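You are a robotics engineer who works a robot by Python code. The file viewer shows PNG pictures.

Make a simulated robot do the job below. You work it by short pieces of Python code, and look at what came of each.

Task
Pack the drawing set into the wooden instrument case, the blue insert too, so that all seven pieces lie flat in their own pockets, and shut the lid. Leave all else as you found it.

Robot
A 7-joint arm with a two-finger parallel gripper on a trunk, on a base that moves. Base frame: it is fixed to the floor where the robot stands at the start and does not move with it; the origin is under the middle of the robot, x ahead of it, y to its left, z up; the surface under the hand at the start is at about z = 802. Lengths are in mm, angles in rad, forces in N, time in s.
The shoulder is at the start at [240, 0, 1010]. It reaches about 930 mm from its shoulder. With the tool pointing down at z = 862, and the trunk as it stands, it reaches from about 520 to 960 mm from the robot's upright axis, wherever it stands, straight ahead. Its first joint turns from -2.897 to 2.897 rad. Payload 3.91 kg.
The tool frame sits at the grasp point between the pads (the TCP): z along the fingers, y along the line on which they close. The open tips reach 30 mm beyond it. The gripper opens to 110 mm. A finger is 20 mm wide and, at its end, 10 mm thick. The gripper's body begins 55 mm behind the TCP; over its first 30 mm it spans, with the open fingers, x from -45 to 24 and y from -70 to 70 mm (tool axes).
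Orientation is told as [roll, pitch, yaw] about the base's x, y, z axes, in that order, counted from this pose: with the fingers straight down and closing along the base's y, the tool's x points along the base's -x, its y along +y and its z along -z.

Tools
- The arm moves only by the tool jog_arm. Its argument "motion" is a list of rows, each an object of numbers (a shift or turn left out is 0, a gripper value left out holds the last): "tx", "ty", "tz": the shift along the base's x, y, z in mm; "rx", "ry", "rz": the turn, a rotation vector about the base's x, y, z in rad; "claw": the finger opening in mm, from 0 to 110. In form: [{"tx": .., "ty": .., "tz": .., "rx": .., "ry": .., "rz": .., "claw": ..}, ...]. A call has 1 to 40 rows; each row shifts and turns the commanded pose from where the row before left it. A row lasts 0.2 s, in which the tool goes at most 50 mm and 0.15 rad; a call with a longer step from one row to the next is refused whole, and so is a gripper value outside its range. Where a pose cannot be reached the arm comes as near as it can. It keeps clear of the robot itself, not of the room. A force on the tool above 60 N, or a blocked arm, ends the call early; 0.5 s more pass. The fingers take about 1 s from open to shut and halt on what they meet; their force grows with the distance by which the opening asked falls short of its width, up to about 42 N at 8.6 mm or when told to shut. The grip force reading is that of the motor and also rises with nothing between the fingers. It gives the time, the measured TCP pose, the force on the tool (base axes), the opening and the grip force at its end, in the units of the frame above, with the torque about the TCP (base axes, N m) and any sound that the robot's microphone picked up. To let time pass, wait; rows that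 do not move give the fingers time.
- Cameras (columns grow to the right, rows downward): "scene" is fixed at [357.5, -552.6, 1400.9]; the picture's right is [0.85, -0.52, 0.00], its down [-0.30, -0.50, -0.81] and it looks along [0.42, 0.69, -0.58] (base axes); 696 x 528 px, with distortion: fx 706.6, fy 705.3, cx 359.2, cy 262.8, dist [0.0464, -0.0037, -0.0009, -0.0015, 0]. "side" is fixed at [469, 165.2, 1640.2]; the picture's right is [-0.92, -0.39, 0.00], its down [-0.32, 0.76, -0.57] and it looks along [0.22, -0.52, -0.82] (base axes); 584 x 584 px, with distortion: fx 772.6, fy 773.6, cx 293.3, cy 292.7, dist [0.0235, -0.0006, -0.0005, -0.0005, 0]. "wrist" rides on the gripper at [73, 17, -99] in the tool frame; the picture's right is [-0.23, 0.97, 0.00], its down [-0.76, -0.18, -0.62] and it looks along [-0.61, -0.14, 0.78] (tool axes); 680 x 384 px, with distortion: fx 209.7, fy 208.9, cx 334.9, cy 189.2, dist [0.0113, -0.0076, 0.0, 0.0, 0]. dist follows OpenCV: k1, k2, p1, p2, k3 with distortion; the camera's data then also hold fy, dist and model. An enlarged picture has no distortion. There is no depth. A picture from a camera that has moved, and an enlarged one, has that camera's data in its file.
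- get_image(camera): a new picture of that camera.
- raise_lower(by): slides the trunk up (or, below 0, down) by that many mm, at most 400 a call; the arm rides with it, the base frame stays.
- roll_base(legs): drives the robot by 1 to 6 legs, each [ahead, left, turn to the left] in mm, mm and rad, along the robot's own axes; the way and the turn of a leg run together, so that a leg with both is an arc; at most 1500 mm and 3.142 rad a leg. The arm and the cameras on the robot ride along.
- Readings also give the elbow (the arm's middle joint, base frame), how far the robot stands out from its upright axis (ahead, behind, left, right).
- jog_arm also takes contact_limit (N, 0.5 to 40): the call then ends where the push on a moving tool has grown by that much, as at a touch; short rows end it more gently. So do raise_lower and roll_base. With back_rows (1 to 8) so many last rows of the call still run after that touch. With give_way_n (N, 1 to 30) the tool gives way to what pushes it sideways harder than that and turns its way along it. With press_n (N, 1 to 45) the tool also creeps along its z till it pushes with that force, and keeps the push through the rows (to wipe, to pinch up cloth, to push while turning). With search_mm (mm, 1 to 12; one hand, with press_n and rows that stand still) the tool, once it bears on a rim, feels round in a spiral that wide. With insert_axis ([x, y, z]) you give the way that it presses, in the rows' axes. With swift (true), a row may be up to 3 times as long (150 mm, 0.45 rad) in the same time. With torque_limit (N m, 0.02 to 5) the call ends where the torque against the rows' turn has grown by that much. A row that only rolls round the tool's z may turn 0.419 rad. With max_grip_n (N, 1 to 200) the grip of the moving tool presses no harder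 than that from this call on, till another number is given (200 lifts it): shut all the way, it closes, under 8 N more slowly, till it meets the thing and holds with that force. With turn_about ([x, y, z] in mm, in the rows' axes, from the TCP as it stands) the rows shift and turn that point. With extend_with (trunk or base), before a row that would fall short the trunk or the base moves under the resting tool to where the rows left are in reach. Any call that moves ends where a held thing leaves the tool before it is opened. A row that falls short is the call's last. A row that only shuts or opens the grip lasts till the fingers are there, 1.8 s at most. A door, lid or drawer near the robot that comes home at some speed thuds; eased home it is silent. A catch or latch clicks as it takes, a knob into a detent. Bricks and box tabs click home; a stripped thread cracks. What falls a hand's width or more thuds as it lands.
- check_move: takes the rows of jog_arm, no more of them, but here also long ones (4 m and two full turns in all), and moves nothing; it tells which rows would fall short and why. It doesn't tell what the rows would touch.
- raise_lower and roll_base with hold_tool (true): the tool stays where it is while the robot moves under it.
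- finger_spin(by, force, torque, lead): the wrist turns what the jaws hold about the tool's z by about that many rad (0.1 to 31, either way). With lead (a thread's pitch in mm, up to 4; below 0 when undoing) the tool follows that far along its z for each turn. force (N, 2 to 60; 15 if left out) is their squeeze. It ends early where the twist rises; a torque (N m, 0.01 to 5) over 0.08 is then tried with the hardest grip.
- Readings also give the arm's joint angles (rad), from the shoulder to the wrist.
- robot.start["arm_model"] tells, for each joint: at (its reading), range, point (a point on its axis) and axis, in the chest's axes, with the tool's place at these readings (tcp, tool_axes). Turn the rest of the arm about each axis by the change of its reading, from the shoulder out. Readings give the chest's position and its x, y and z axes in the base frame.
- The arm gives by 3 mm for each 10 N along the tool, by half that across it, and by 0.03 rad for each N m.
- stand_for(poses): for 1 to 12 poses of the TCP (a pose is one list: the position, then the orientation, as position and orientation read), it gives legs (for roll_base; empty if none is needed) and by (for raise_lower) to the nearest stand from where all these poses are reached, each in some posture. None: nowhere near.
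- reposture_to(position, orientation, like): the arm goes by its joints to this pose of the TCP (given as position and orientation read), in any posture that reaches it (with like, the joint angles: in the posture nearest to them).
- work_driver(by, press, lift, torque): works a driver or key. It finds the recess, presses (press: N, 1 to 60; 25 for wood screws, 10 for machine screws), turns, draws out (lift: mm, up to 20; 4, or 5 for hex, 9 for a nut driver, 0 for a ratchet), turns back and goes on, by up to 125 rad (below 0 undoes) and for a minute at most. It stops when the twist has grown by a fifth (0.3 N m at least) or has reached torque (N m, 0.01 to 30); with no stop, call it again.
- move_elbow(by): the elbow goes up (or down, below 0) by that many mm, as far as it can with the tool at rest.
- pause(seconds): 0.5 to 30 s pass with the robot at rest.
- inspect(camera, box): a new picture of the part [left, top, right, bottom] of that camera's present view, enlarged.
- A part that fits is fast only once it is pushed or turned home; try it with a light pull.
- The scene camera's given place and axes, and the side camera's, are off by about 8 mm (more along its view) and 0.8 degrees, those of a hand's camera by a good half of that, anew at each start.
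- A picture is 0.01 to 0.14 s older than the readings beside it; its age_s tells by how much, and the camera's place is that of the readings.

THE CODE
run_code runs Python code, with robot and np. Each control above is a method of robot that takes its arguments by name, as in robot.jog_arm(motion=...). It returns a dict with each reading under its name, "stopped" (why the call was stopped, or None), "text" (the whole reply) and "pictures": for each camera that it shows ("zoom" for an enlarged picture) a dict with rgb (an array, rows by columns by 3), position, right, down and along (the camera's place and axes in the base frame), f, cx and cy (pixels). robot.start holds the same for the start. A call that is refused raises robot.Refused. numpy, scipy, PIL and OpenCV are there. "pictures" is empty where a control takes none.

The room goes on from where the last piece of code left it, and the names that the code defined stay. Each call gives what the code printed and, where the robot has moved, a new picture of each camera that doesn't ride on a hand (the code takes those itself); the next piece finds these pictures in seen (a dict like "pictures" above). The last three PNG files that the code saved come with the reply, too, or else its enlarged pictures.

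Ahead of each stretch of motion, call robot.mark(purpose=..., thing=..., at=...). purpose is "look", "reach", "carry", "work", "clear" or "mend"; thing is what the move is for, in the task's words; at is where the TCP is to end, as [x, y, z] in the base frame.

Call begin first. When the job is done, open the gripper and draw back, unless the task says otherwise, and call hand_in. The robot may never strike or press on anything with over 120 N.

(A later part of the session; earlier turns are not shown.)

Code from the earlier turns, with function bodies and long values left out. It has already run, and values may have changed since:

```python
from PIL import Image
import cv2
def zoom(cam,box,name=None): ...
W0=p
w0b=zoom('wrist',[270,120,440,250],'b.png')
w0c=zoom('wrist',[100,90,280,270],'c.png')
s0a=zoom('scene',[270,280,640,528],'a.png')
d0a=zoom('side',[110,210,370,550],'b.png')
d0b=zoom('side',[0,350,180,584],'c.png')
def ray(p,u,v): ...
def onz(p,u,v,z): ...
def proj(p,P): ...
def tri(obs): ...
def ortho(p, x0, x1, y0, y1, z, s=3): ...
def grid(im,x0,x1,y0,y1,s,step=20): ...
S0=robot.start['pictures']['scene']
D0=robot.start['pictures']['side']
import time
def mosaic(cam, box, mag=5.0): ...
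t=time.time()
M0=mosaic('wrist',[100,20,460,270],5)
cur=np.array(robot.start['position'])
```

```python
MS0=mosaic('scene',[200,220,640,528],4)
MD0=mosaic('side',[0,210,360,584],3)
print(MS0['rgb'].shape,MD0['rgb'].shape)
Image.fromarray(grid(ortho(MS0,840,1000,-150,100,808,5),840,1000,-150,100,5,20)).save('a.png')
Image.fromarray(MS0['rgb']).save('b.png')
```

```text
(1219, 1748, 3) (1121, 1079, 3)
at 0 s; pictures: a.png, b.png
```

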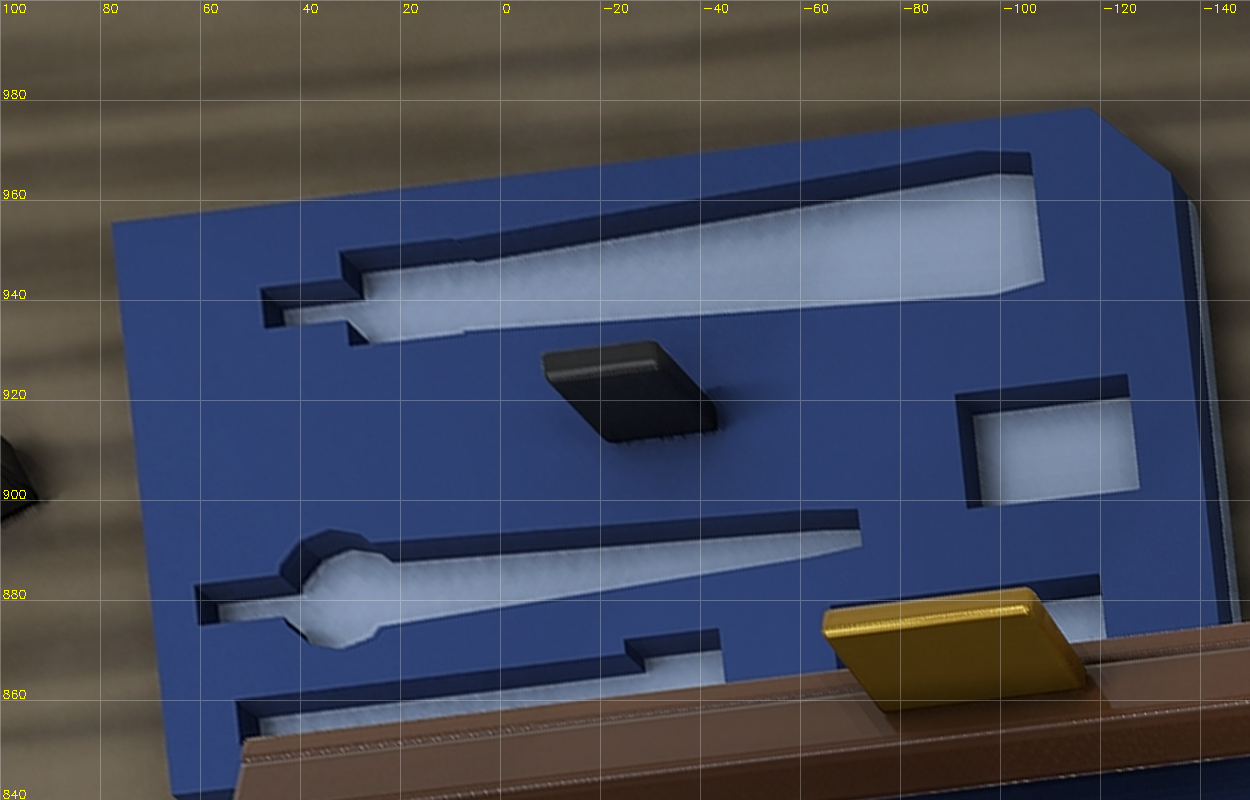

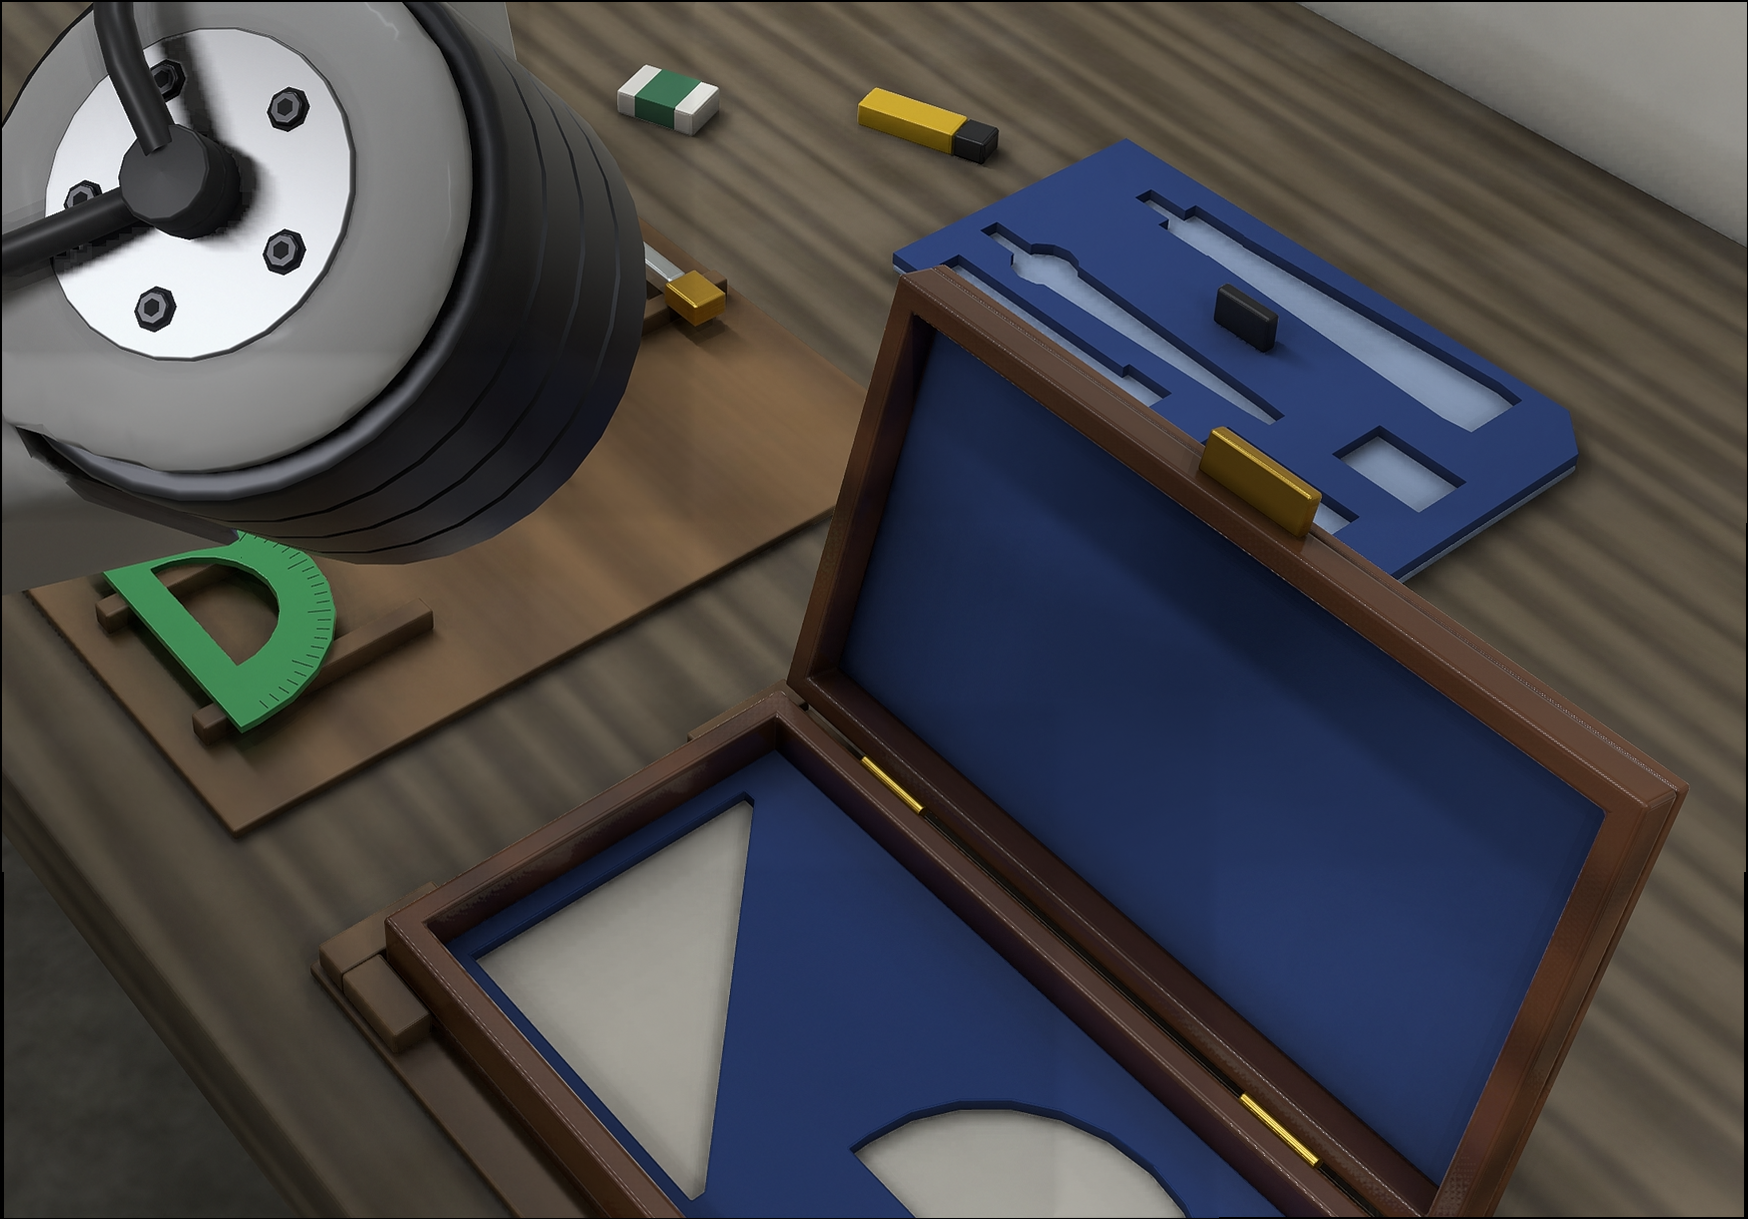

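```python
from scipy.spatial.transform import Rotation as Rot
for n,uv in dict(A=(1533,176),B=(1241,289),B2=(1243,297),C=(1569,468),C2=(1561,471),a=(1493,247),b=(1374,291),c=(1509,368)).items():
    print(n,onz(M0,*uv,811))
ST=dict(robot.start); M0['st']=dict(ST)
def Rof(o): return Rot.from_euler('xyz',o)
def show(r):
    print({k:r.get(k) for k in ('stopped','clock','position','orientation','ft_force','ft_torque','opening','gripper_force','elbow','joint angles')})
    extra=[l for l in r['text'].split('\n') if not any(l.startswith(k) for k in ('clock','position','orientation','ft_','opening','gripper_force','joint angles','elbow','trunk','robot x','stands','chest'))]
    if extra: print(extra)
def jog(rows,**kw):
    global ST
    r=robot.jog_arm(motion=rows,**kw); ST=r; show(r); return r
def plan(pts,ori=None,claw=None,vmax=42,wmax=0.14,nmin=3,smooth=True,p0=None,o0=None,claw_span=(0,1),rot_span=(0,1)):
    # eased rows through the via points pts (last is the goal); corners rounded
    p0=np.array(ST['position'] if p0 is None else p0,float); R0=Rof(ST['orientation'] if o0 is None else o0)
    P=np.array([p0]+[np.array(q,float) for q in pts])
    if smooth and len(P)>2:
        Q=[P[0]]
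        for i in range(1,len(P)-1):
            a,b,c=P[i-1],P[i],P[i+1]; la,lc=np.linalg.norm(a-b),np.linalg.norm(c-b); rr=min(la*0.5,lc*0.5,40)
            A=b+(a-b)/la*rr; C=b+(c-b)/lc*rr
            Q+=[(1-t)**2*A+2*t*(1-t)*b+t*t*C for t in np.linspace(0,1,9)]
        P=np.array(Q+[P[-1]])
    L=np.r_[0,np.cumsum(np.linalg.norm(np.diff(P,axis=0),axis=1))]+np.arange(len(P))*1e-9
    rv=np.zeros(3) if ori is None else (Rof(ori)*R0.inv()).as_rotvec()
    def ease(n):
        k=np.arange(n); w=np.minimum(1,np.minimum(k+0.7,n-k-0.5)/2.5); return np.r_[0,np.cumsum(w)/w.sum()]
    for n in range(nmin,41):
        s=ease(n); sr=np.clip((s-rot_span[0])/(rot_span[1]-rot_span[0]),0,1)
        if np.diff(s).max()*L[-1]<=vmax and np.diff(sr).max()*np.linalg.norm(rv)<=wmax: break
    X=np.stack([np.interp(s*L[-1],L,P[:,i]) for i in range(3)],1); c0=ST['opening']; rows=[]
    for i in range(n):
        d=X[i+1]-X[i]; w=rv*(sr[i+1]-sr[i])
        row=dict(tx=d[0],ty=d[1],tz=d[2],rx=w[0],ry=w[1],rz=w[2])
        if claw is not None and s[i+1]>claw_span[0]: row['claw']=float(np.clip(c0+(claw-c0)*np.clip((s[i+1]-claw_span[0])/(claw_span[1]-claw_span[0]),0,1),0,110))
        rows.append({k:round(float(v),5) for k,v in row.items()})
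    return rows
def wmos(box=(0,0,680,280),mag=4):
    m=mosaic('wrist',list(box),mag); m['st']={k:ST[k] for k in ('position','orientation','opening','joint angles')}; return m
G=(onz(M0,1374,291,811)+onz(M0,1509,368,811)+onz(M0,1243,297,811)+onz(M0,1561,471,811))/4
h=onz(M0,1561,471,811)-onz(M0,1243,297,811); ang=np.arctan2(h[1],h[0]); print(G,np.degrees(ang))
yaw=ang-np.pi
rows=plan([[G[0],G[1],950]],[0,0,yaw],claw=28)
print(len(rows),robot.check_move(motion=rows)['text'])
robot.mark(purpose='reach',thing='set square',at=[float(G[0]),float(G[1]),838])
r=jog(rows)
M1=wmos((60,0,620,270),4)
Image.fromarray(M1['rgb']).save('a.png')
```

```text
A [533.01 217.06 811.  ]
B [543.07 124.08 811.  ]
B2 [545.5  124.27 811.  ]
C [625.91 227.36 811.  ]
C2 [626.35 224.56 811.  ]
a [549.51 204.22 811.  ]
b [553.42 166.   811.  ]
c [587.06 207.75 811.  ]
[578.08 180.64 811.  ] 51.128126844862834
19 every row is in reach
{'stopped': None, 'clock': 4.7, 'position': [578.1, 181.5, 950.2], 'orientation': [0.003, -0.002, -2.248], 'ft_force': [0.0, 0.3, -0.7], 'ft_torque': [-0.01, -0.02, -0.02], 'opening': 32.2, 'gripper_force': 0.0, 'elbow': [529.6, -177.1, 1138.7], 'joint angles': [0.649, 1.918, -1.339, 2.128, -1.155, 1.576, 0.627]}
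["joints allow a turn about the tool's z of: [2.443, -3.665]"]
at 5 s; pictures: scene, side
```

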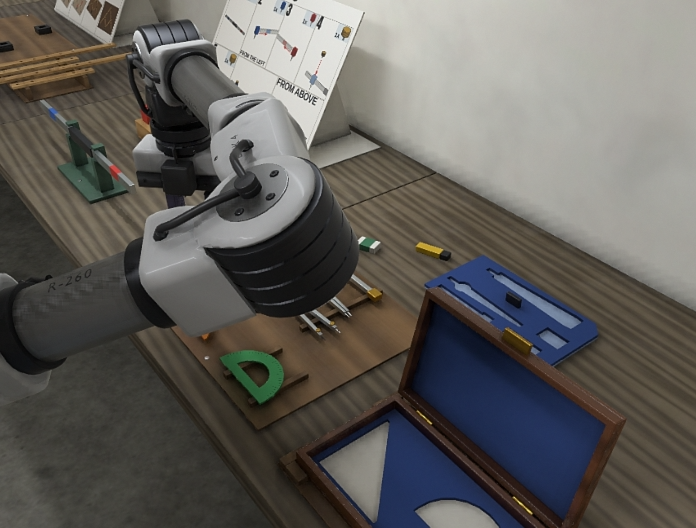

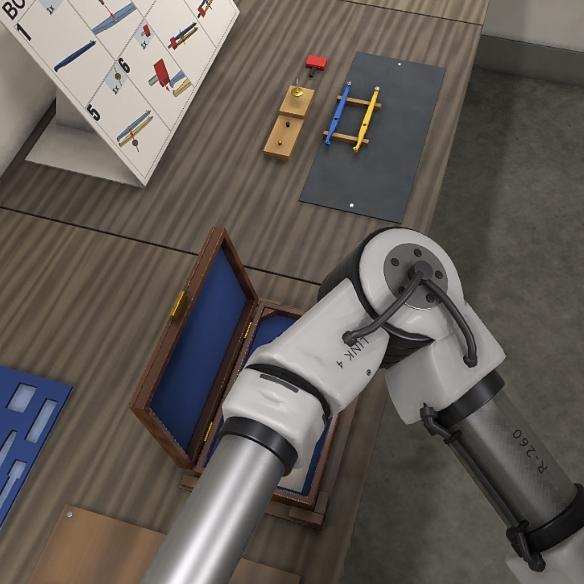

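View /workdir/runs/start0/a.png

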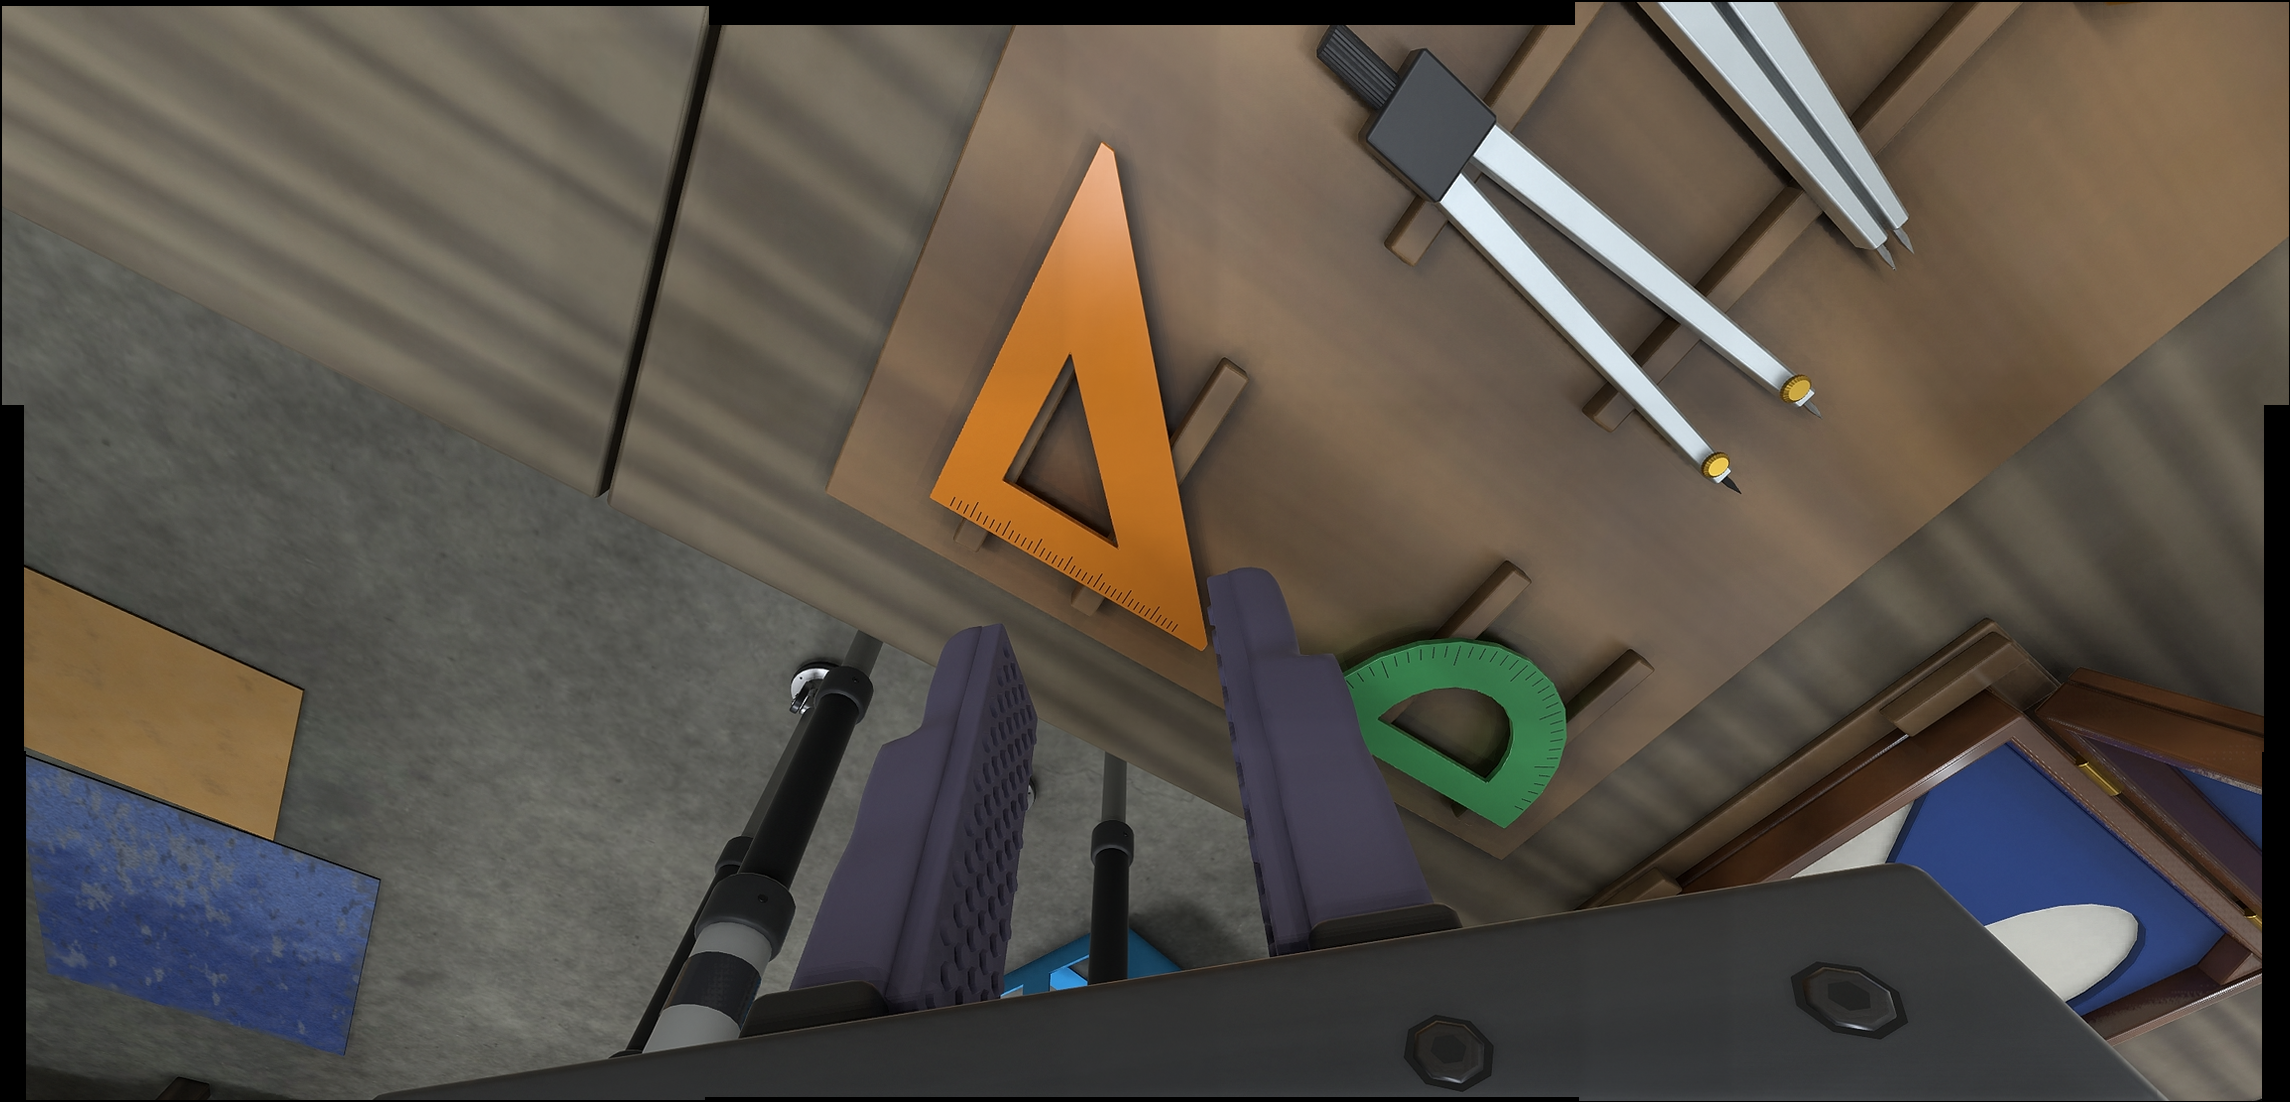

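```python
from scipy.ndimage import map_coordinates, gaussian_filter1d
r=robot.get_image(camera='wrist'); print({k:v for k,v in r.items() if k not in('pictures',)})
def samp(img,uv):
    return np.stack([map_coordinates(img[...,c],[uv[...,1],uv[...,0]],order=1,mode='nearest') for c in range(3)],-1)
def fimg(p):
    if 'fl' not in p: p['fl']=cv2.GaussianBlur(p['rgb'].astype(np.float32),(0,0),0.6)
    return p['fl']
def edge(p,a,b,hw=5,inside=None,trim=0.1,frac=0.45,rng=None):
    # line fit to the edge near a-b; with inside (a pixel), the first strong edge seen from that side
    a=np.array(a,float);b=np.array(b,float);img=fimg(p)
    for it in range(2):
        L=np.linalg.norm(b-a);t=(b-a)/L;n=np.array([-t[1],t[0]])
        if inside is not None and (np.array(inside)-a)@n>0: n=-n
        s0,s1=(trim,1-trim) if rng is None else rng
        ss=np.linspace(s0*L,s1*L,max(8,int(L*(s1-s0)/1.5))); ds=np.arange(-hw,hw+.01,.25)
        uv=a+ss[:,None,None]*t+ds[None,:,None]*n
        v=gaussian_filter1d(samp(img,uv),1.0,axis=0)
        g=np.linalg.norm(gaussian_filter1d(v,2,axis=1,order=1),axis=2); off=[]
        for gi in g:
            pk=[i for i in range(1,len(gi)-1) if gi[i]>=gi[i-1] and gi[i]>gi[i+1] and gi[i]>frac*gi.max()]
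            if not pk: off.append(np.nan); continue
            i=pk[0] if inside is not None else max(pk,key=lambda j:gi[j])
            off.append(ds[i]+.25*.5*(gi[i-1]-gi[i+1])/(gi[i-1]-2*gi[i]+gi[i+1]))
        off=np.array(off);ok=np.isfinite(off); 
        from scipy.stats import theilslopes
        k,c=theilslopes(off[ok],ss[ok])[:2]; c=np.median(off[ok]-k*ss[ok])
        for _ in range(3):
            e=np.abs(off-(k*ss+c)); m=ok&(e<max(0.4,2.5*np.nanmedian(e))); k,c=np.polyfit(ss[m],off[m],1)
        a,b=a+c*n,b+(c+k*L)*n; hw=min(hw,3)
    return np.array([a,b])
def isect(l1,l2):
    h=lambda l:np.cross(np.r_[l[0],1],np.r_[l[1],1]); x=np.cross(h(l1),h(l2)); return x[:2]/x[2]
def poly(p,pts,hw=5,side='in',rngs=None,frac=0.45):
    pts=np.array(pts,float);c=pts.mean(0);n=len(pts);Ls=[]
    for i in range(n):
        a,b=pts[i],pts[(i+1)%n]; ins={'in':c,'out':a+b-c,None:None}[side]
        Ls.append(edge(p,a,b,hw,ins,rng=None if rngs is None else rngs[i],frac=frac))
    return np.array([isect(Ls[i-1],Ls[i]) for i in range(n)])
def sheet(items,name,R=22,mag=5,cols=7):
    tiles=[]
    for lab,p,uv in items:
        M=np.array([[mag,0,(R-uv[0])*mag],[0,mag,(R-uv[1])*mag]],float)
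        t=cv2.warpAffine(p['rgb'],M,(2*R*mag,2*R*mag),flags=cv2.INTER_CUBIC).astype(np.float32)
        lo,hi=np.percentile(t,[1,99.5]); t=np.ascontiguousarray((np.clip((t-lo*0.7)/(hi-lo*0.7+1),0,1)**0.8*255).astype(np.uint8))
        c=R*mag
        for d in ((1,0),(-1,0),(0,1),(0,-1)): cv2.line(t,(c+d[0]*4,c+d[1]*4),(c+d[0]*14,c+d[1]*14),(255,0,0),1)
        cv2.putText(t,lab,(3,13),0,0.45,(0,255,255),1); t[-1]=255;t[:,-1]=255; tiles.append(t)
    while len(tiles)%cols: tiles.append(np.zeros_like(tiles[0]))
    Image.fromarray(np.vstack([np.hstack(tiles[i:i+cols]) for i in range(0,len(tiles),cols)])).save(name)
V={'M0':M0,'M1':M1,'MS0':MS0,'MD0':MD0}
OBS={}
def put(v,names,pts):
    for n,q in zip(names.split(),pts): OBS[(v,n)]=np.array(q,float)
put('M0','sqA sqB sqC',poly(M0,[(1533,176),(1233,292),(1570,475)]))
put('M0','sqa sqb sqc',poly(M0,[(1493,247),(1374,291),(1509,368)],side='out',hw=4))
put('M1','sqA sqB sqC',poly(M1,[(930,496),(1209,656),(1110,131)]))
put('M1','sqa sqb sqc',poly(M1,[(1003,480),(1118,547),(1070,353)],side='out',hw=4))
put('M0','matNL matNR prR pra prb scr1 scr2',[(1604,61),(776,396),(852,433),(1064,391),(926,443),(1138,687),(1157,732)])
put('M1','matNL matNR prR pra prb scr1 scr2',[(826,491),(1501,859),(1505,827),(1378,719),(1491,782),(1717,465),(1798,388)])
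put('M0','ch1 ch2 ch3 ch4',poly(M0,[(1452,589),(1397,605),(1405,649),(1462,632)],hw=3,side=None))
put('M1','ch1 ch2 ch3 ch4',poly(M1,[(1364,137),(1437,202),(1497,121),(1423,47)],hw=3,side=None))
sheet([(v+' '+n,V[v],q) for (v,n),q in OBS.items()],'a.png',R=18,mag=5,cols=9)
```

```text
{'stopped': None, 'text': 'taken', 'taken': ''}
at 5 s; pictures: a.png
```

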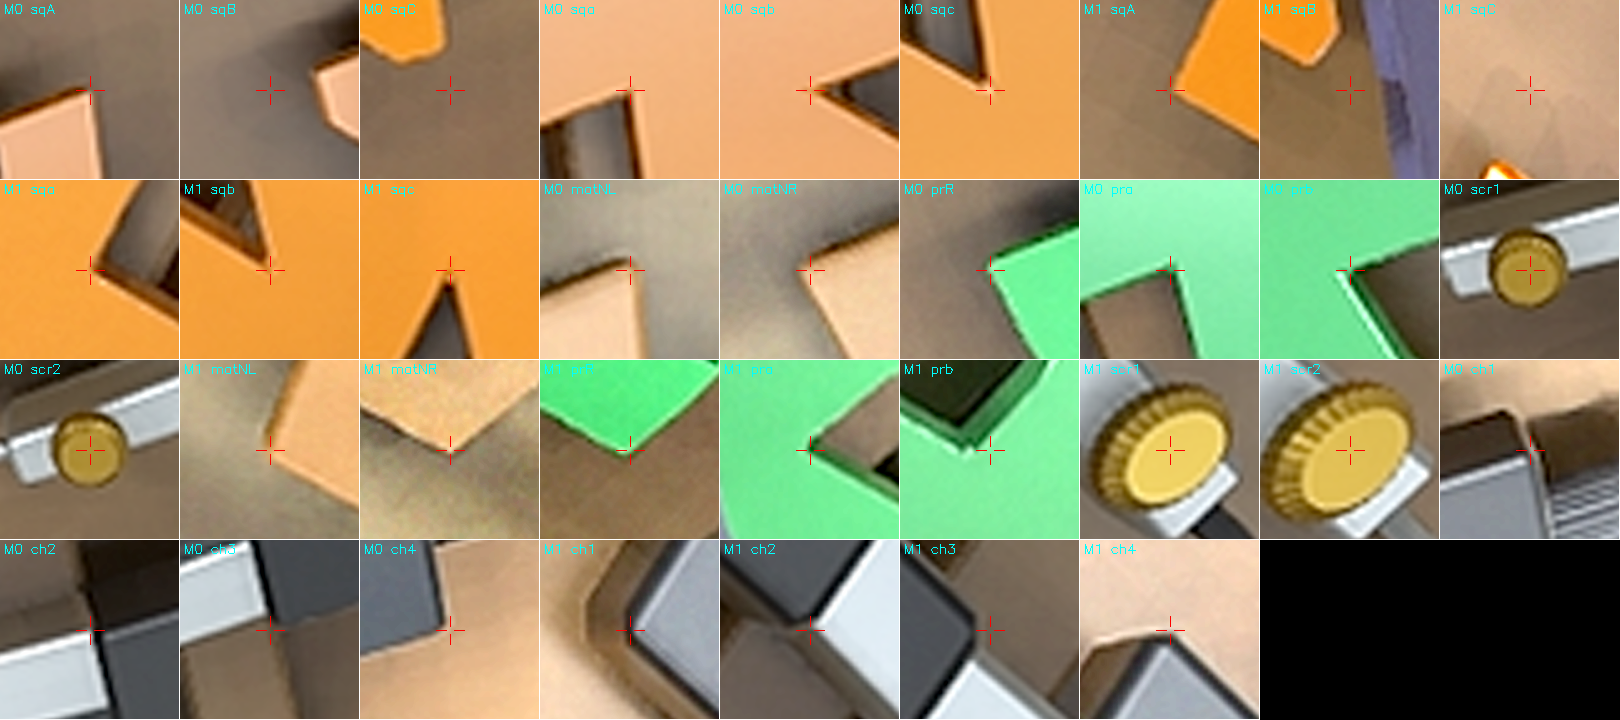

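```python
def adj(v,n,du,dv): OBS[(v,n)]=OBS[(v,n)]+[du,dv]
for a in [('M0','matNL',.2,-1),('M0','matNR',-.8,-1),('M0','prR',0,-.4),('M0','pra',.4,-1.4),('M0','prb',-2.4,0),('M0','scr1',-.6,.4),('M0','scr2',-.2,.8),('M1','matNL',.4,-.4),('M1','matNR',0,.4),('M1','prR',-.6,1),('M1','pra',-.4,-.2),('M1','prb',-4.6,1),('M1','scr1',1,1.2),('M1','scr2',1,1.2)]: adj(*a)
for k in [k for k in OBS if k[1].startswith('ch')]: del OBS[k]
for n in sorted({k[1] for k in OBS}): print(n,tri([(V[v],*OBS[(v,n)]) for v in ('M0','M1')]))
FLIP=np.diag([-1.,1,-1])
def toolT(st): return Rof(st['orientation']).as_matrix()@FLIP,np.array(st['position'],float)
def camR(p): return np.stack([p['right'],p['down'],p['along']],1)
for v in ('M0','M1'):
    R,t=toolT(V[v]['st']); print(R.T@(V[v]['position']-t)); print(np.array2string((R.T@camR(V[v])).T,precision=4))
def crop(p,box,mag,gam=0.6,marks=(),step=20):
    l,t,r,b=box; M=np.array([[mag,0,-l*mag],[0,mag,-t*mag]],float)
    im=cv2.warpAffine(p['rgb'],M,(int((r-l)*mag),int((b-t)*mag)),flags=cv2.INTER_CUBIC)
    im=np.ascontiguousarray(((im/255.)**gam*255).astype(np.uint8))
    for u in range(int(np.ceil(l/step)*step),r,step): cv2.line(im,(int((u-l)*mag),0),(int((u-l)*mag),6),(255,255,0),1); cv2.putText(im,str(u),(int((u-l)*mag)-12,17),0,0.35,(255,255,0),1)
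    for v in range(int(np.ceil(t/step)*step),b,step): cv2.line(im,(0,int((v-t)*mag)),(6,int((v-t)*mag)),(255,255,0),1); cv2.putText(im,str(v),(8,int((v-t)*mag)+4),0,0.35,(255,255,0),1)
    for q in marks: cv2.drawMarker(im,(int(round((q[0]-l)*mag)),int(round((q[1]-t)*mag))),(255,0,0),cv2.MARKER_CROSS,9,1)
    return im
def tp(p,w):
    R,t=toolT(p['st']); return proj(p,np.array([[a,b*w/2,30] for a in (10,-10) for b in (1,-1)])@R.T+t)
print(tp(M0,110),tp(M1,28))
a=np.hstack([crop(M0,(660,690,860,890),3.5,marks=tp(M0,110)),crop(M0,(1560,500,1760,700),3.5,marks=tp(M0,110))])
b=crop(M1,(920,550,1320,750),3.5,marks=tp(M1,28))
Image.fromarray(np.vstack([a,b])).save('a.png')
```

```text
matNL (array([510.6, 243.5, 792.2]), [0.1, 0.1])
matNR (array([543. , -45.3, 797.8]), [2.5, 2.5])
prR (array([558.5, -19.8, 809.3]), [2.3, 2.3])
pra (array([562.1,  57. , 808. ]), [2.4, 2.4])
prb (array([567.8,   3.2, 808.2]), [2.2, 2.2])
scr1 (array([678. ,  53.2, 814.7]), [3.1, 3.1])
scr2 (array([701. ,  55.8, 814.6]), [3.1, 3.1])
sqA (array([533.7, 218.4, 804.7]), [0.4, 0.4])
sqB (array([544.8, 119.3, 807.1]), [1.8, 1.8])
sqC (array([634.4, 229.8, 800. ]), [1.3, 1.3])
sqa (array([550.9, 204.5, 804.4]), [0.8, 0.8])
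sqb (array([555.2, 165.1, 805.2]), [1.2, 1.2])
sqc (array([590.4, 208.9, 802.9]), [1.1, 1.1])
[ 72.82  17.13 -98.9 ]
[[-0.2255  0.9742 -0.001 ]
 [-0.762  -0.177  -0.6229]
 [-0.607  -0.1397  0.7823]]
[ 74.23  18.98 -98.49]
[[-0.2273  0.9738  0.0046]
 [-0.7624 -0.175  -0.623 ]
 [-0.6059 -0.145   0.7823]]
[[1585.67  549.82]
 [ 788.64  718.88]
 [1584.84  685.29]
 [ 847.92  828.7 ]] [[1183.11  596.89]
 [1023.97  630.24]
 [1203.08  694.53]
 [1055.76  722.75]]
at 5 s; pictures: a.png
```

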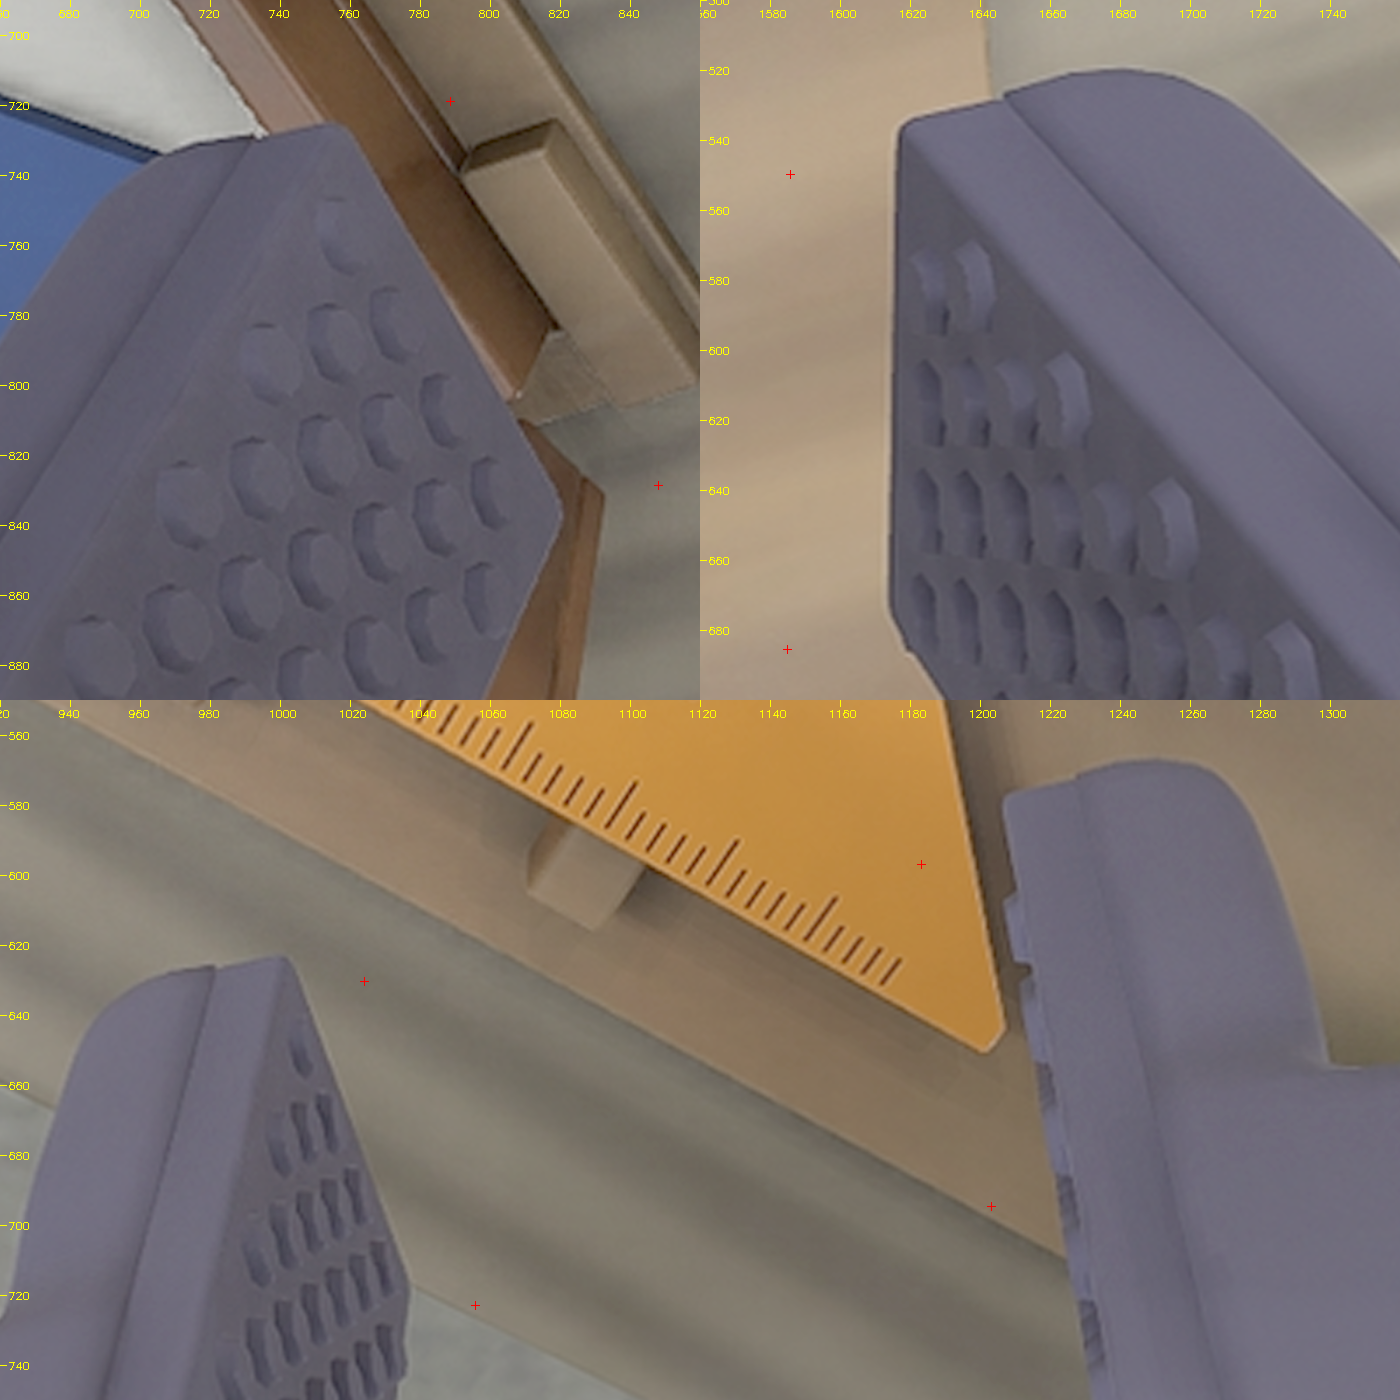

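```python
r=robot.pause(seconds=0.5); ST=r; show(r)
p=robot.get_image(camera='wrist')['pictures']['wrist']
print(p['position'],M1['position'])
R,t=toolT(ST); print(R.T@(p['position']-t)); print(np.array2string((R.T@camR(p)).T,precision=4))
z=zoom('wrist',[280,120,393,184]); 
Image.fromarray(z['rgb']).save('a.png'); print(z['f'],z['cx'],z['cy'],M1['f'],M1['cx'],M1['cy'])
```

```text
{'stopped': None, 'clock': 5.2, 'position': [578.1, 181.5, 950.1], 'orientation': [0.003, -0.002, -2.248], 'ft_force': [-0.4, 0.3, 0.4], 'ft_torque': [0.01, -0.02, -0.01], 'opening': 27.8, 'gripper_force': 0.0, 'elbow': [529.6, -177.1, 1138.7], 'joint angles': [0.649, 1.92, -1.339, 2.128, -1.155, 1.576, 0.627]}
['mean force: [0.07, 0.17, 0.3]']
[ 639.3  227.8 1048.6] [ 639.3  227.8 1048.6]
[ 74.23  18.98 -98.59]
[[-0.2275  0.9738  0.0045]
 [-0.7623 -0.1752 -0.6231]
 [-0.6059 -0.1451  0.7822]]
1257.8 330.4 416.3 832.5 1121.674306166018 776.3313253012047
at 5 s; pictures: scene, side, a.png
```

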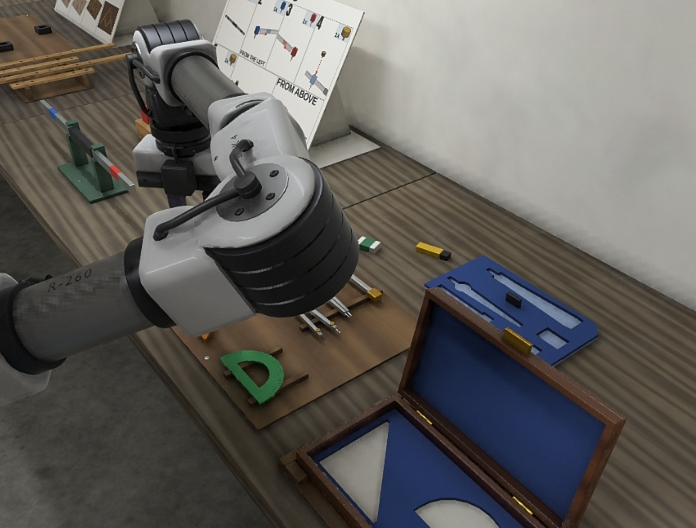

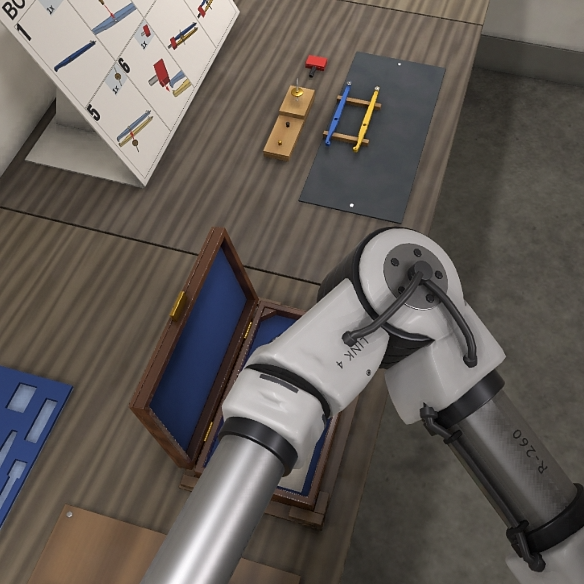

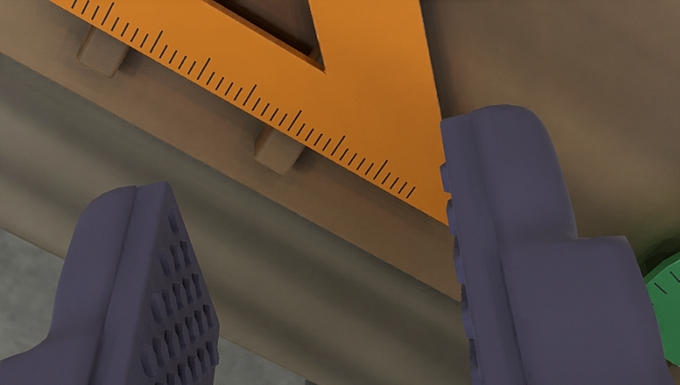

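```python
for conv in ('xyz','XYZ'):
    R=Rot.from_euler(conv,ST['orientation']).as_matrix()@FLIP; t=np.array(ST['position'])
    print(conv,R.T@(p['position']-t)); print(np.array2string((R.T@camR(p)).T,precision=4))
# tool pose implied by camera pose and the start's mount
R0=np.array(robot.start['arm_model']['tool_axes']).T
print(robot.start['text'][:200]); print(ST['text'])
def orth(R):
    u,s,vt=np.linalg.svd(R); return u@vt
Rm=orth(toolT(M0['st'])[0].T@camR(M0)); tm=toolT(M0['st'])[0].T@(M0['position']-toolT(M0['st'])[1])
Rt=orth(camR(p))@Rm.T; print(Rot.from_matrix(Rt@FLIP).as_euler('xyz')*1000, p['position']-Rt@tm)
AM=robot.start['arm_model']
def fk(q,st):
    pts=np.array(AM['point'],float); ax=np.array(AM['axis'],float); T=np.array(AM['tcp'],float); R=np.array(AM['tool_axes'],float).T
    for i in range(7):
        Q=Rot.from_rotvec(ax[i]/np.linalg.norm(ax[i])*(q[i]-AM['at'][i])).as_matrix(); o=pts[i].copy()
        pts[i+1:]=(pts[i+1:]-o)@Q.T+o; ax[i+1:]=ax[i+1:]@Q.T; T=Q@(T-o)+o; R=Q@R
    C=np.array(st['chest axes']).T; c=np.array(st['chest position'])
    return pts@C.T+c,C@T+c,C@R
pts,T,R=fk(ST['joint angles'],ST); print(pts,T,Rot.from_matrix(R@FLIP).as_euler('xyz')*1000)
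pts,T,R=fk(robot.start['joint angles'],robot.start); print(pts,T,Rot.from_matrix(R@FLIP).as_euler('xyz')*1000)
```

```text
xyz [ 74.23  18.98 -98.59]
[[-0.2275  0.9738  0.0045]
 [-0.7623 -0.1752 -0.6231]
 [-0.6059 -0.1451  0.7822]]
XYZ [ 74.79  18.65 -98.24]
[[-0.2275  0.9738 -0.    ]
 [-0.7588 -0.1773 -0.6268]
 [-0.6103 -0.1425  0.7793]]
clock: 0.0
position: [545.4, 104.3, 1093.3]
orientation: [0.0, 0.0, -0.001]
ft_force: [-0.7, 0.3, -0.2]
ft_torque: [-0.02, 0.0, 0.03]
opening: 109.9
gripper_force: 0.1
joint angles: [0.747, 1.84, -0.8
clock: 5.2
position: [578.1, 181.5, 950.1]
orientation: [0.003, -0.002, -2.248]
ft_force: [-0.4, 0.3, 0.4]
mean force: [0.07, 0.17, 0.3]
ft_torque: [0.01, -0.02, -0.01]
opening: 27.8
gripper_force: 0.0
joint angles: [0.649, 1.92, -1.339, 2.128, -1.155, 1.576, 0.627]
elbow: [529.6, -177.1, 1138.7]
trunk travel left (down, up): [-525.0, 157.0]
robot x, y, heading: [-0.1, 3.7, 0.0]
stands out: [664.0, 340.0, 340.0, 340.0]
chest position: [139.3, 0.3, 1008.8]
chest axes: [[1.0, 0.0, 0.0], [0.0, 1.0, 0.0], [0.0, 0.0, 1.0]]
[   -2.35    -0.97 -2250.  ] [579.99 181.97 949.81]
[[ 239.3     0.3  1108.8 ]
 [ 239.3     0.3  1008.8 ]
 [ 320.16  -61.   1045.72]
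 [ 527.37 -175.16 1139.61]
 [ 565.37  -61.69 1154.08]
 [ 577.68  182.72 1154.63]
 [ 577.65  182.6  1084.63]] [577.66 182.16 949.63] [    2.31    -2.07 -2248.01]
[[ 241.6    -0.8  1110.7 ]
 [ 241.6    -0.8  1010.7 ]
 [ 318.    -71.5  1039.39]
 [ 510.21 -212.71 1128.26]
 [ 541.41 -117.73 1195.6 ]
 [ 547.    103.75 1299.55]
 [ 546.89  103.72 1229.55]] [ 546.87  103.48 1094.55] [-1.58  0.53  1.37]
at 5 s; pictures: none, as the robot has not moved
```

```python
from scipy.optimize import least_squares
Z1=z
Rm=orth(np.array([[-0.2268,0.974,0],[-0.7617,-0.1774,-0.623],[-0.6068,-0.1413,0.7822]]).T); tm=np.array([72.9,17.0,-99.0])
FING=[(M0,110,1,-1,(757,724)),(M0,110,-1,-1,(821,836)),(M0,110,1,1,(1616.5,534)),(M0,110,-1,1,(1614,675)),
      (M1,32.2,1,-1,(1002,622.5)),(M1,32.2,-1,-1,(1037,717)),(M1,32.2,1,1,(1206.5,577.5)),
      (Z1,28,1,-1,(168,179.5)),(Z1,28,-1,-1,(220,322)),(Z1,28,1,1,(440.5,119))]
def pin(p,R,t,P):
    X=(np.atleast_2d(P)-t)@R; return np.stack([p['cx']+p['f']*X[:,0]/X[:,2],p['cy']+p['f']*X[:,1]/X[:,2]],1)
def mount(x): return Rm@Rot.from_rotvec(x[:3]).as_matrix(), tm+Rm@x[3:6]
def fres(x):
    R,t=mount(x); a,b,w1=x[6:9]
    return np.concatenate([(pin(p,R,t,[sx*a,sy*((w1 if p is M1 else w)/2+b),30])[0]-uv) for p,w,sx,sy,uv in FING])
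s=least_squares(lambda x:np.r_[fres(x),x[:3]/0.01,x[3:6]/6],np.r_[np.zeros(6),10,1,32.2]); print(np.degrees(s.x[:3]),s.x[3:],mount(s.x)[1]); print(fres(s.x))
def handT(p,src):
    if src=='cam':
        R=orth(camR(p))@Rm.T; return R,np.array(p['position'])-R@tm
    return toolT(p['st'])
def BA(src,views,sp=0.3,sr=0.001,sf=1.5,verbose=True):
    names=sorted({n for (v,n) in OBS if v in views and sum((w,n) in OBS for w in views)>1})
    X0=np.array([tri([(V[v],*OBS[(v,n)]) for v in views if (v,n) in OBS])[0] for n in names]); nv=len(views)
    def cams(x):
        Rc,tc=mount(x); out={}
        for i,v in enumerate(views):
            d=x[9+6*i:15+6*i]
            if V[v]['cam']=='wrist':
                R,t=handT(V[v],src); R=Rot.from_rotvec(d[:3]).as_matrix()@R; t=t+d[3:]; out[v]=(R@Rc,t+R@tc)
            else: out[v]=(Rot.from_rotvec(d[:3]).as_matrix()@orth(camR(V[v])),V[v]['position']+d[3:])
        return out
    sig=np.concatenate([[sr]*3+[sp]*3 if V[v]['cam']=='wrist' else [0.012]*3+[8]*3 for v in views])
    def res(x,parts=False):
        C=cams(x); X=x[9+6*nv:].reshape(-1,3); e=[]
        for v in views:
            idx=[j for j,n in enumerate(names) if (v,n) in OBS]
            e.append((pin(V[v],*C[v],X[idx])-np.array([OBS[(v,names[j])] for j in idx])))
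        if parts: return e
        return np.r_[np.concatenate(e).ravel()/0.7,fres(x)/sf,x[:3]/0.01,x[3:6]/6,x[9:9+6*nv]/sig]
    s=least_squares(res,np.r_[np.zeros(6),10,1,32.2,np.zeros(6*nv),X0.ravel()],x_scale='jac',loss='soft_l1',f_scale=2)
    x=s.x; PTS=dict(zip(names,x[9+6*nv:].reshape(-1,3)))
    if verbose:
        print(src,'cost',round(s.cost,1),'rot',np.degrees(x[:3]),'t',x[3:6],'cam in tool',mount(x)[1],'fing',x[6:9],'fres',fres(x).std().round(2))
        for i,(v,e) in enumerate(zip(views,res(x,True))): print('  ',v,'rms',e.std().round(2),'max',np.abs(e).max().round(1),'mrad',x[9+6*i:12+6*i]*1000,'mm',x[12+6*i:15+6*i])
    return x,PTS,cams(x)
for src in ('cam','read'):
    x,PTS,C=BA(src,['M0','M1'])
    print({n:q.round(1).tolist() for n,q in PTS.items()})
```

```text
[-0.13  0.03  0.42] [ 0.51 -1.29  8.83  9.62  0.8  32.05] [ 68.41  16.48 -91.29]
[ 0.21  0.06 -0.11 -0.98  0.09  0.26 -0.04 -0.71  0.39 -0.38  0.21  0.17  0.47 -0.56  0.15 -0.16 -0.58  1.54 -0.45  0.29]
cam cost 6.2 rot [-0.3  -0.08  0.41] t [ 0.82 -1.72  8.89] cam in tool [ 68.63  16.84 -90.98] fing [ 9.63  0.78 32.08] fres 0.55
   M0 rms 0.26 max 0.6 mrad [-0.1  -0.13 -0.14] mm [ 0.07 -0.04  0.05]
   M1 rms 0.26 max 0.7 mrad [ 0.07 -0.    0.06] mm [-0.07  0.04 -0.05]
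{'matNL': [516.3, 238.6, 802.2], 'matNR': [544.2, -37.4, 804.3], 'prR': [559.2, -13.0, 815.2], 'pra': [563.3, 60.9, 814.6], 'prb': [568.3, 9.0, 814.4], 'scr1': [673.7, 56.5, 821.4], 'scr2': [695.6, 58.8, 821.3], 'sqA': [538.0, 214.8, 814.1], 'sqB': [547.5, 120.8, 814.6], 'sqC': [632.0, 224.2, 814.8], 'sqa': [554.1, 201.6, 814.1], 'sqb': [557.8, 164.3, 814.1], 'sqc': [591.3, 205.3, 814.4]}
read cost 6.4 rot [-0.24 -0.04  0.4 ] t [ 0.71 -1.56  8.84] cam in tool [ 68.56  16.72 -91.11] fing [ 9.63  0.79 32.05] fres 0.54
   M0 rms 0.25 max 0.5 mrad [ 0.11 -0.11  0.4 ] mm [0.   0.1  0.08]
   M1 rms 0.27 max 0.8 mrad [ 0.11  0.07 -0.37] mm [-0.   -0.1  -0.08]
{'matNL': [515.7, 237.7, 804.2], 'matNR': [543.3, -36.7, 806.8], 'prR': [558.3, -12.5, 817.6], 'pra': [562.3, 61.0, 816.9], 'prb': [567.3, 9.5, 816.8], 'scr1': [672.0, 56.7, 823.8], 'scr2': [693.8, 58.9, 823.7], 'sqA': [537.2, 214.1, 816.2], 'sqB': [546.6, 120.6, 816.8], 'sqC': [630.6, 223.5, 817.3], 'sqa': [553.2, 201.0, 816.3], 'sqb': [556.9, 163.9, 816.2], 'sqc': [590.2, 204.7, 816.8]}
at 5 s; pictures: none, as the robot has not moved
```

```python
XM,PTS,C=BA('cam',['M0','M1'],verbose=False)
def sqframe(P):
    h=(P['sqC']-P['sqB'])[:2]; h/=np.linalg.norm(h); n=np.array([h[1],-h[0]])
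    mo=(P['sqB']+P['sqC'])[:2]/2; mi=(P['sqb']+P['sqc'])[:2]/2
    g=mi+n*((mo-mi)@n)/2
    return g,np.arctan2(h[1],h[0])-np.pi,(mo-mi)@n
g,yaw,w=sqframe(PTS); print(g,yaw,w)
def now():
    p=robot.get_image(camera='wrist')['pictures']['wrist']; R,t=handT(p,'cam'); return t,Rot.from_matrix(R@FLIP).as_euler('xyz')
t,o=now(); print(t,o*1000)
rows=plan([[g[0],g[1],860]],[0,0,yaw],p0=t,o0=o); print(rows)
r=jog(rows)
M2=wmos((130,0,560,260),4); V['M2']=M2
t,o=now(); print(t,o*1000)
def save(im,name,maxw=1500):
    if isinstance(im,dict): im=im['rgb']
    I=Image.fromarray(im)
    if I.width>maxw: print('scale',I.width/maxw); I=I.resize((maxw,int(I.height*maxw/I.width)),Image.LANCZOS)
    I.save(name)
save(M2,'a.png',1800)
```

```text
[582.14 178.63] -2.256045178896516 19.564560785520086
[580.17 181.68 949.7 ] [   -1.34    -1.02 -2248.68]
[{'tx': 0.31256, 'ty': -0.48561, 'tz': -14.27002, 'rx': -1e-05, 'ry': -0.00027, 'rz': -0.00117}, {'tx': 0.75907, 'ty': -1.17934, 'tz': -34.65577, 'rx': -2e-05, 'ry': -0.00065, 'rz': -0.00284}, {'tx': 0.66977, 'ty': -1.0406, 'tz': -30.57862, 'rx': -2e-05, 'ry': -0.00057, 'rz': -0.00251}, {'tx': 0.22326, 'ty': -0.34687, 'tz': -10.19287, 'rx': -1e-05, 'ry': -0.00019, 'rz': -0.00084}]
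{'stopped': None, 'clock': 6.3, 'position': [583.2, 180.2, 859.6], 'orientation': [0.001, -0.001, -2.255], 'ft_force': [0.0, -0.4, 0.2], 'ft_torque': [0.0, 0.02, -0.02], 'opening': 27.8, 'gripper_force': 0.1, 'elbow': [539.3, -175.3, 1098.8], 'joint angles': [0.634, 1.829, -1.539, 2.194, -1.342, 1.449, 0.667]}
["joints allow a turn about the tool's z of: [2.443, -3.665]"]
[584.1  180.97 859.82] [   -0.09    -0.21 -2255.54]
at 6 s; pictures: scene, side, a.png
```

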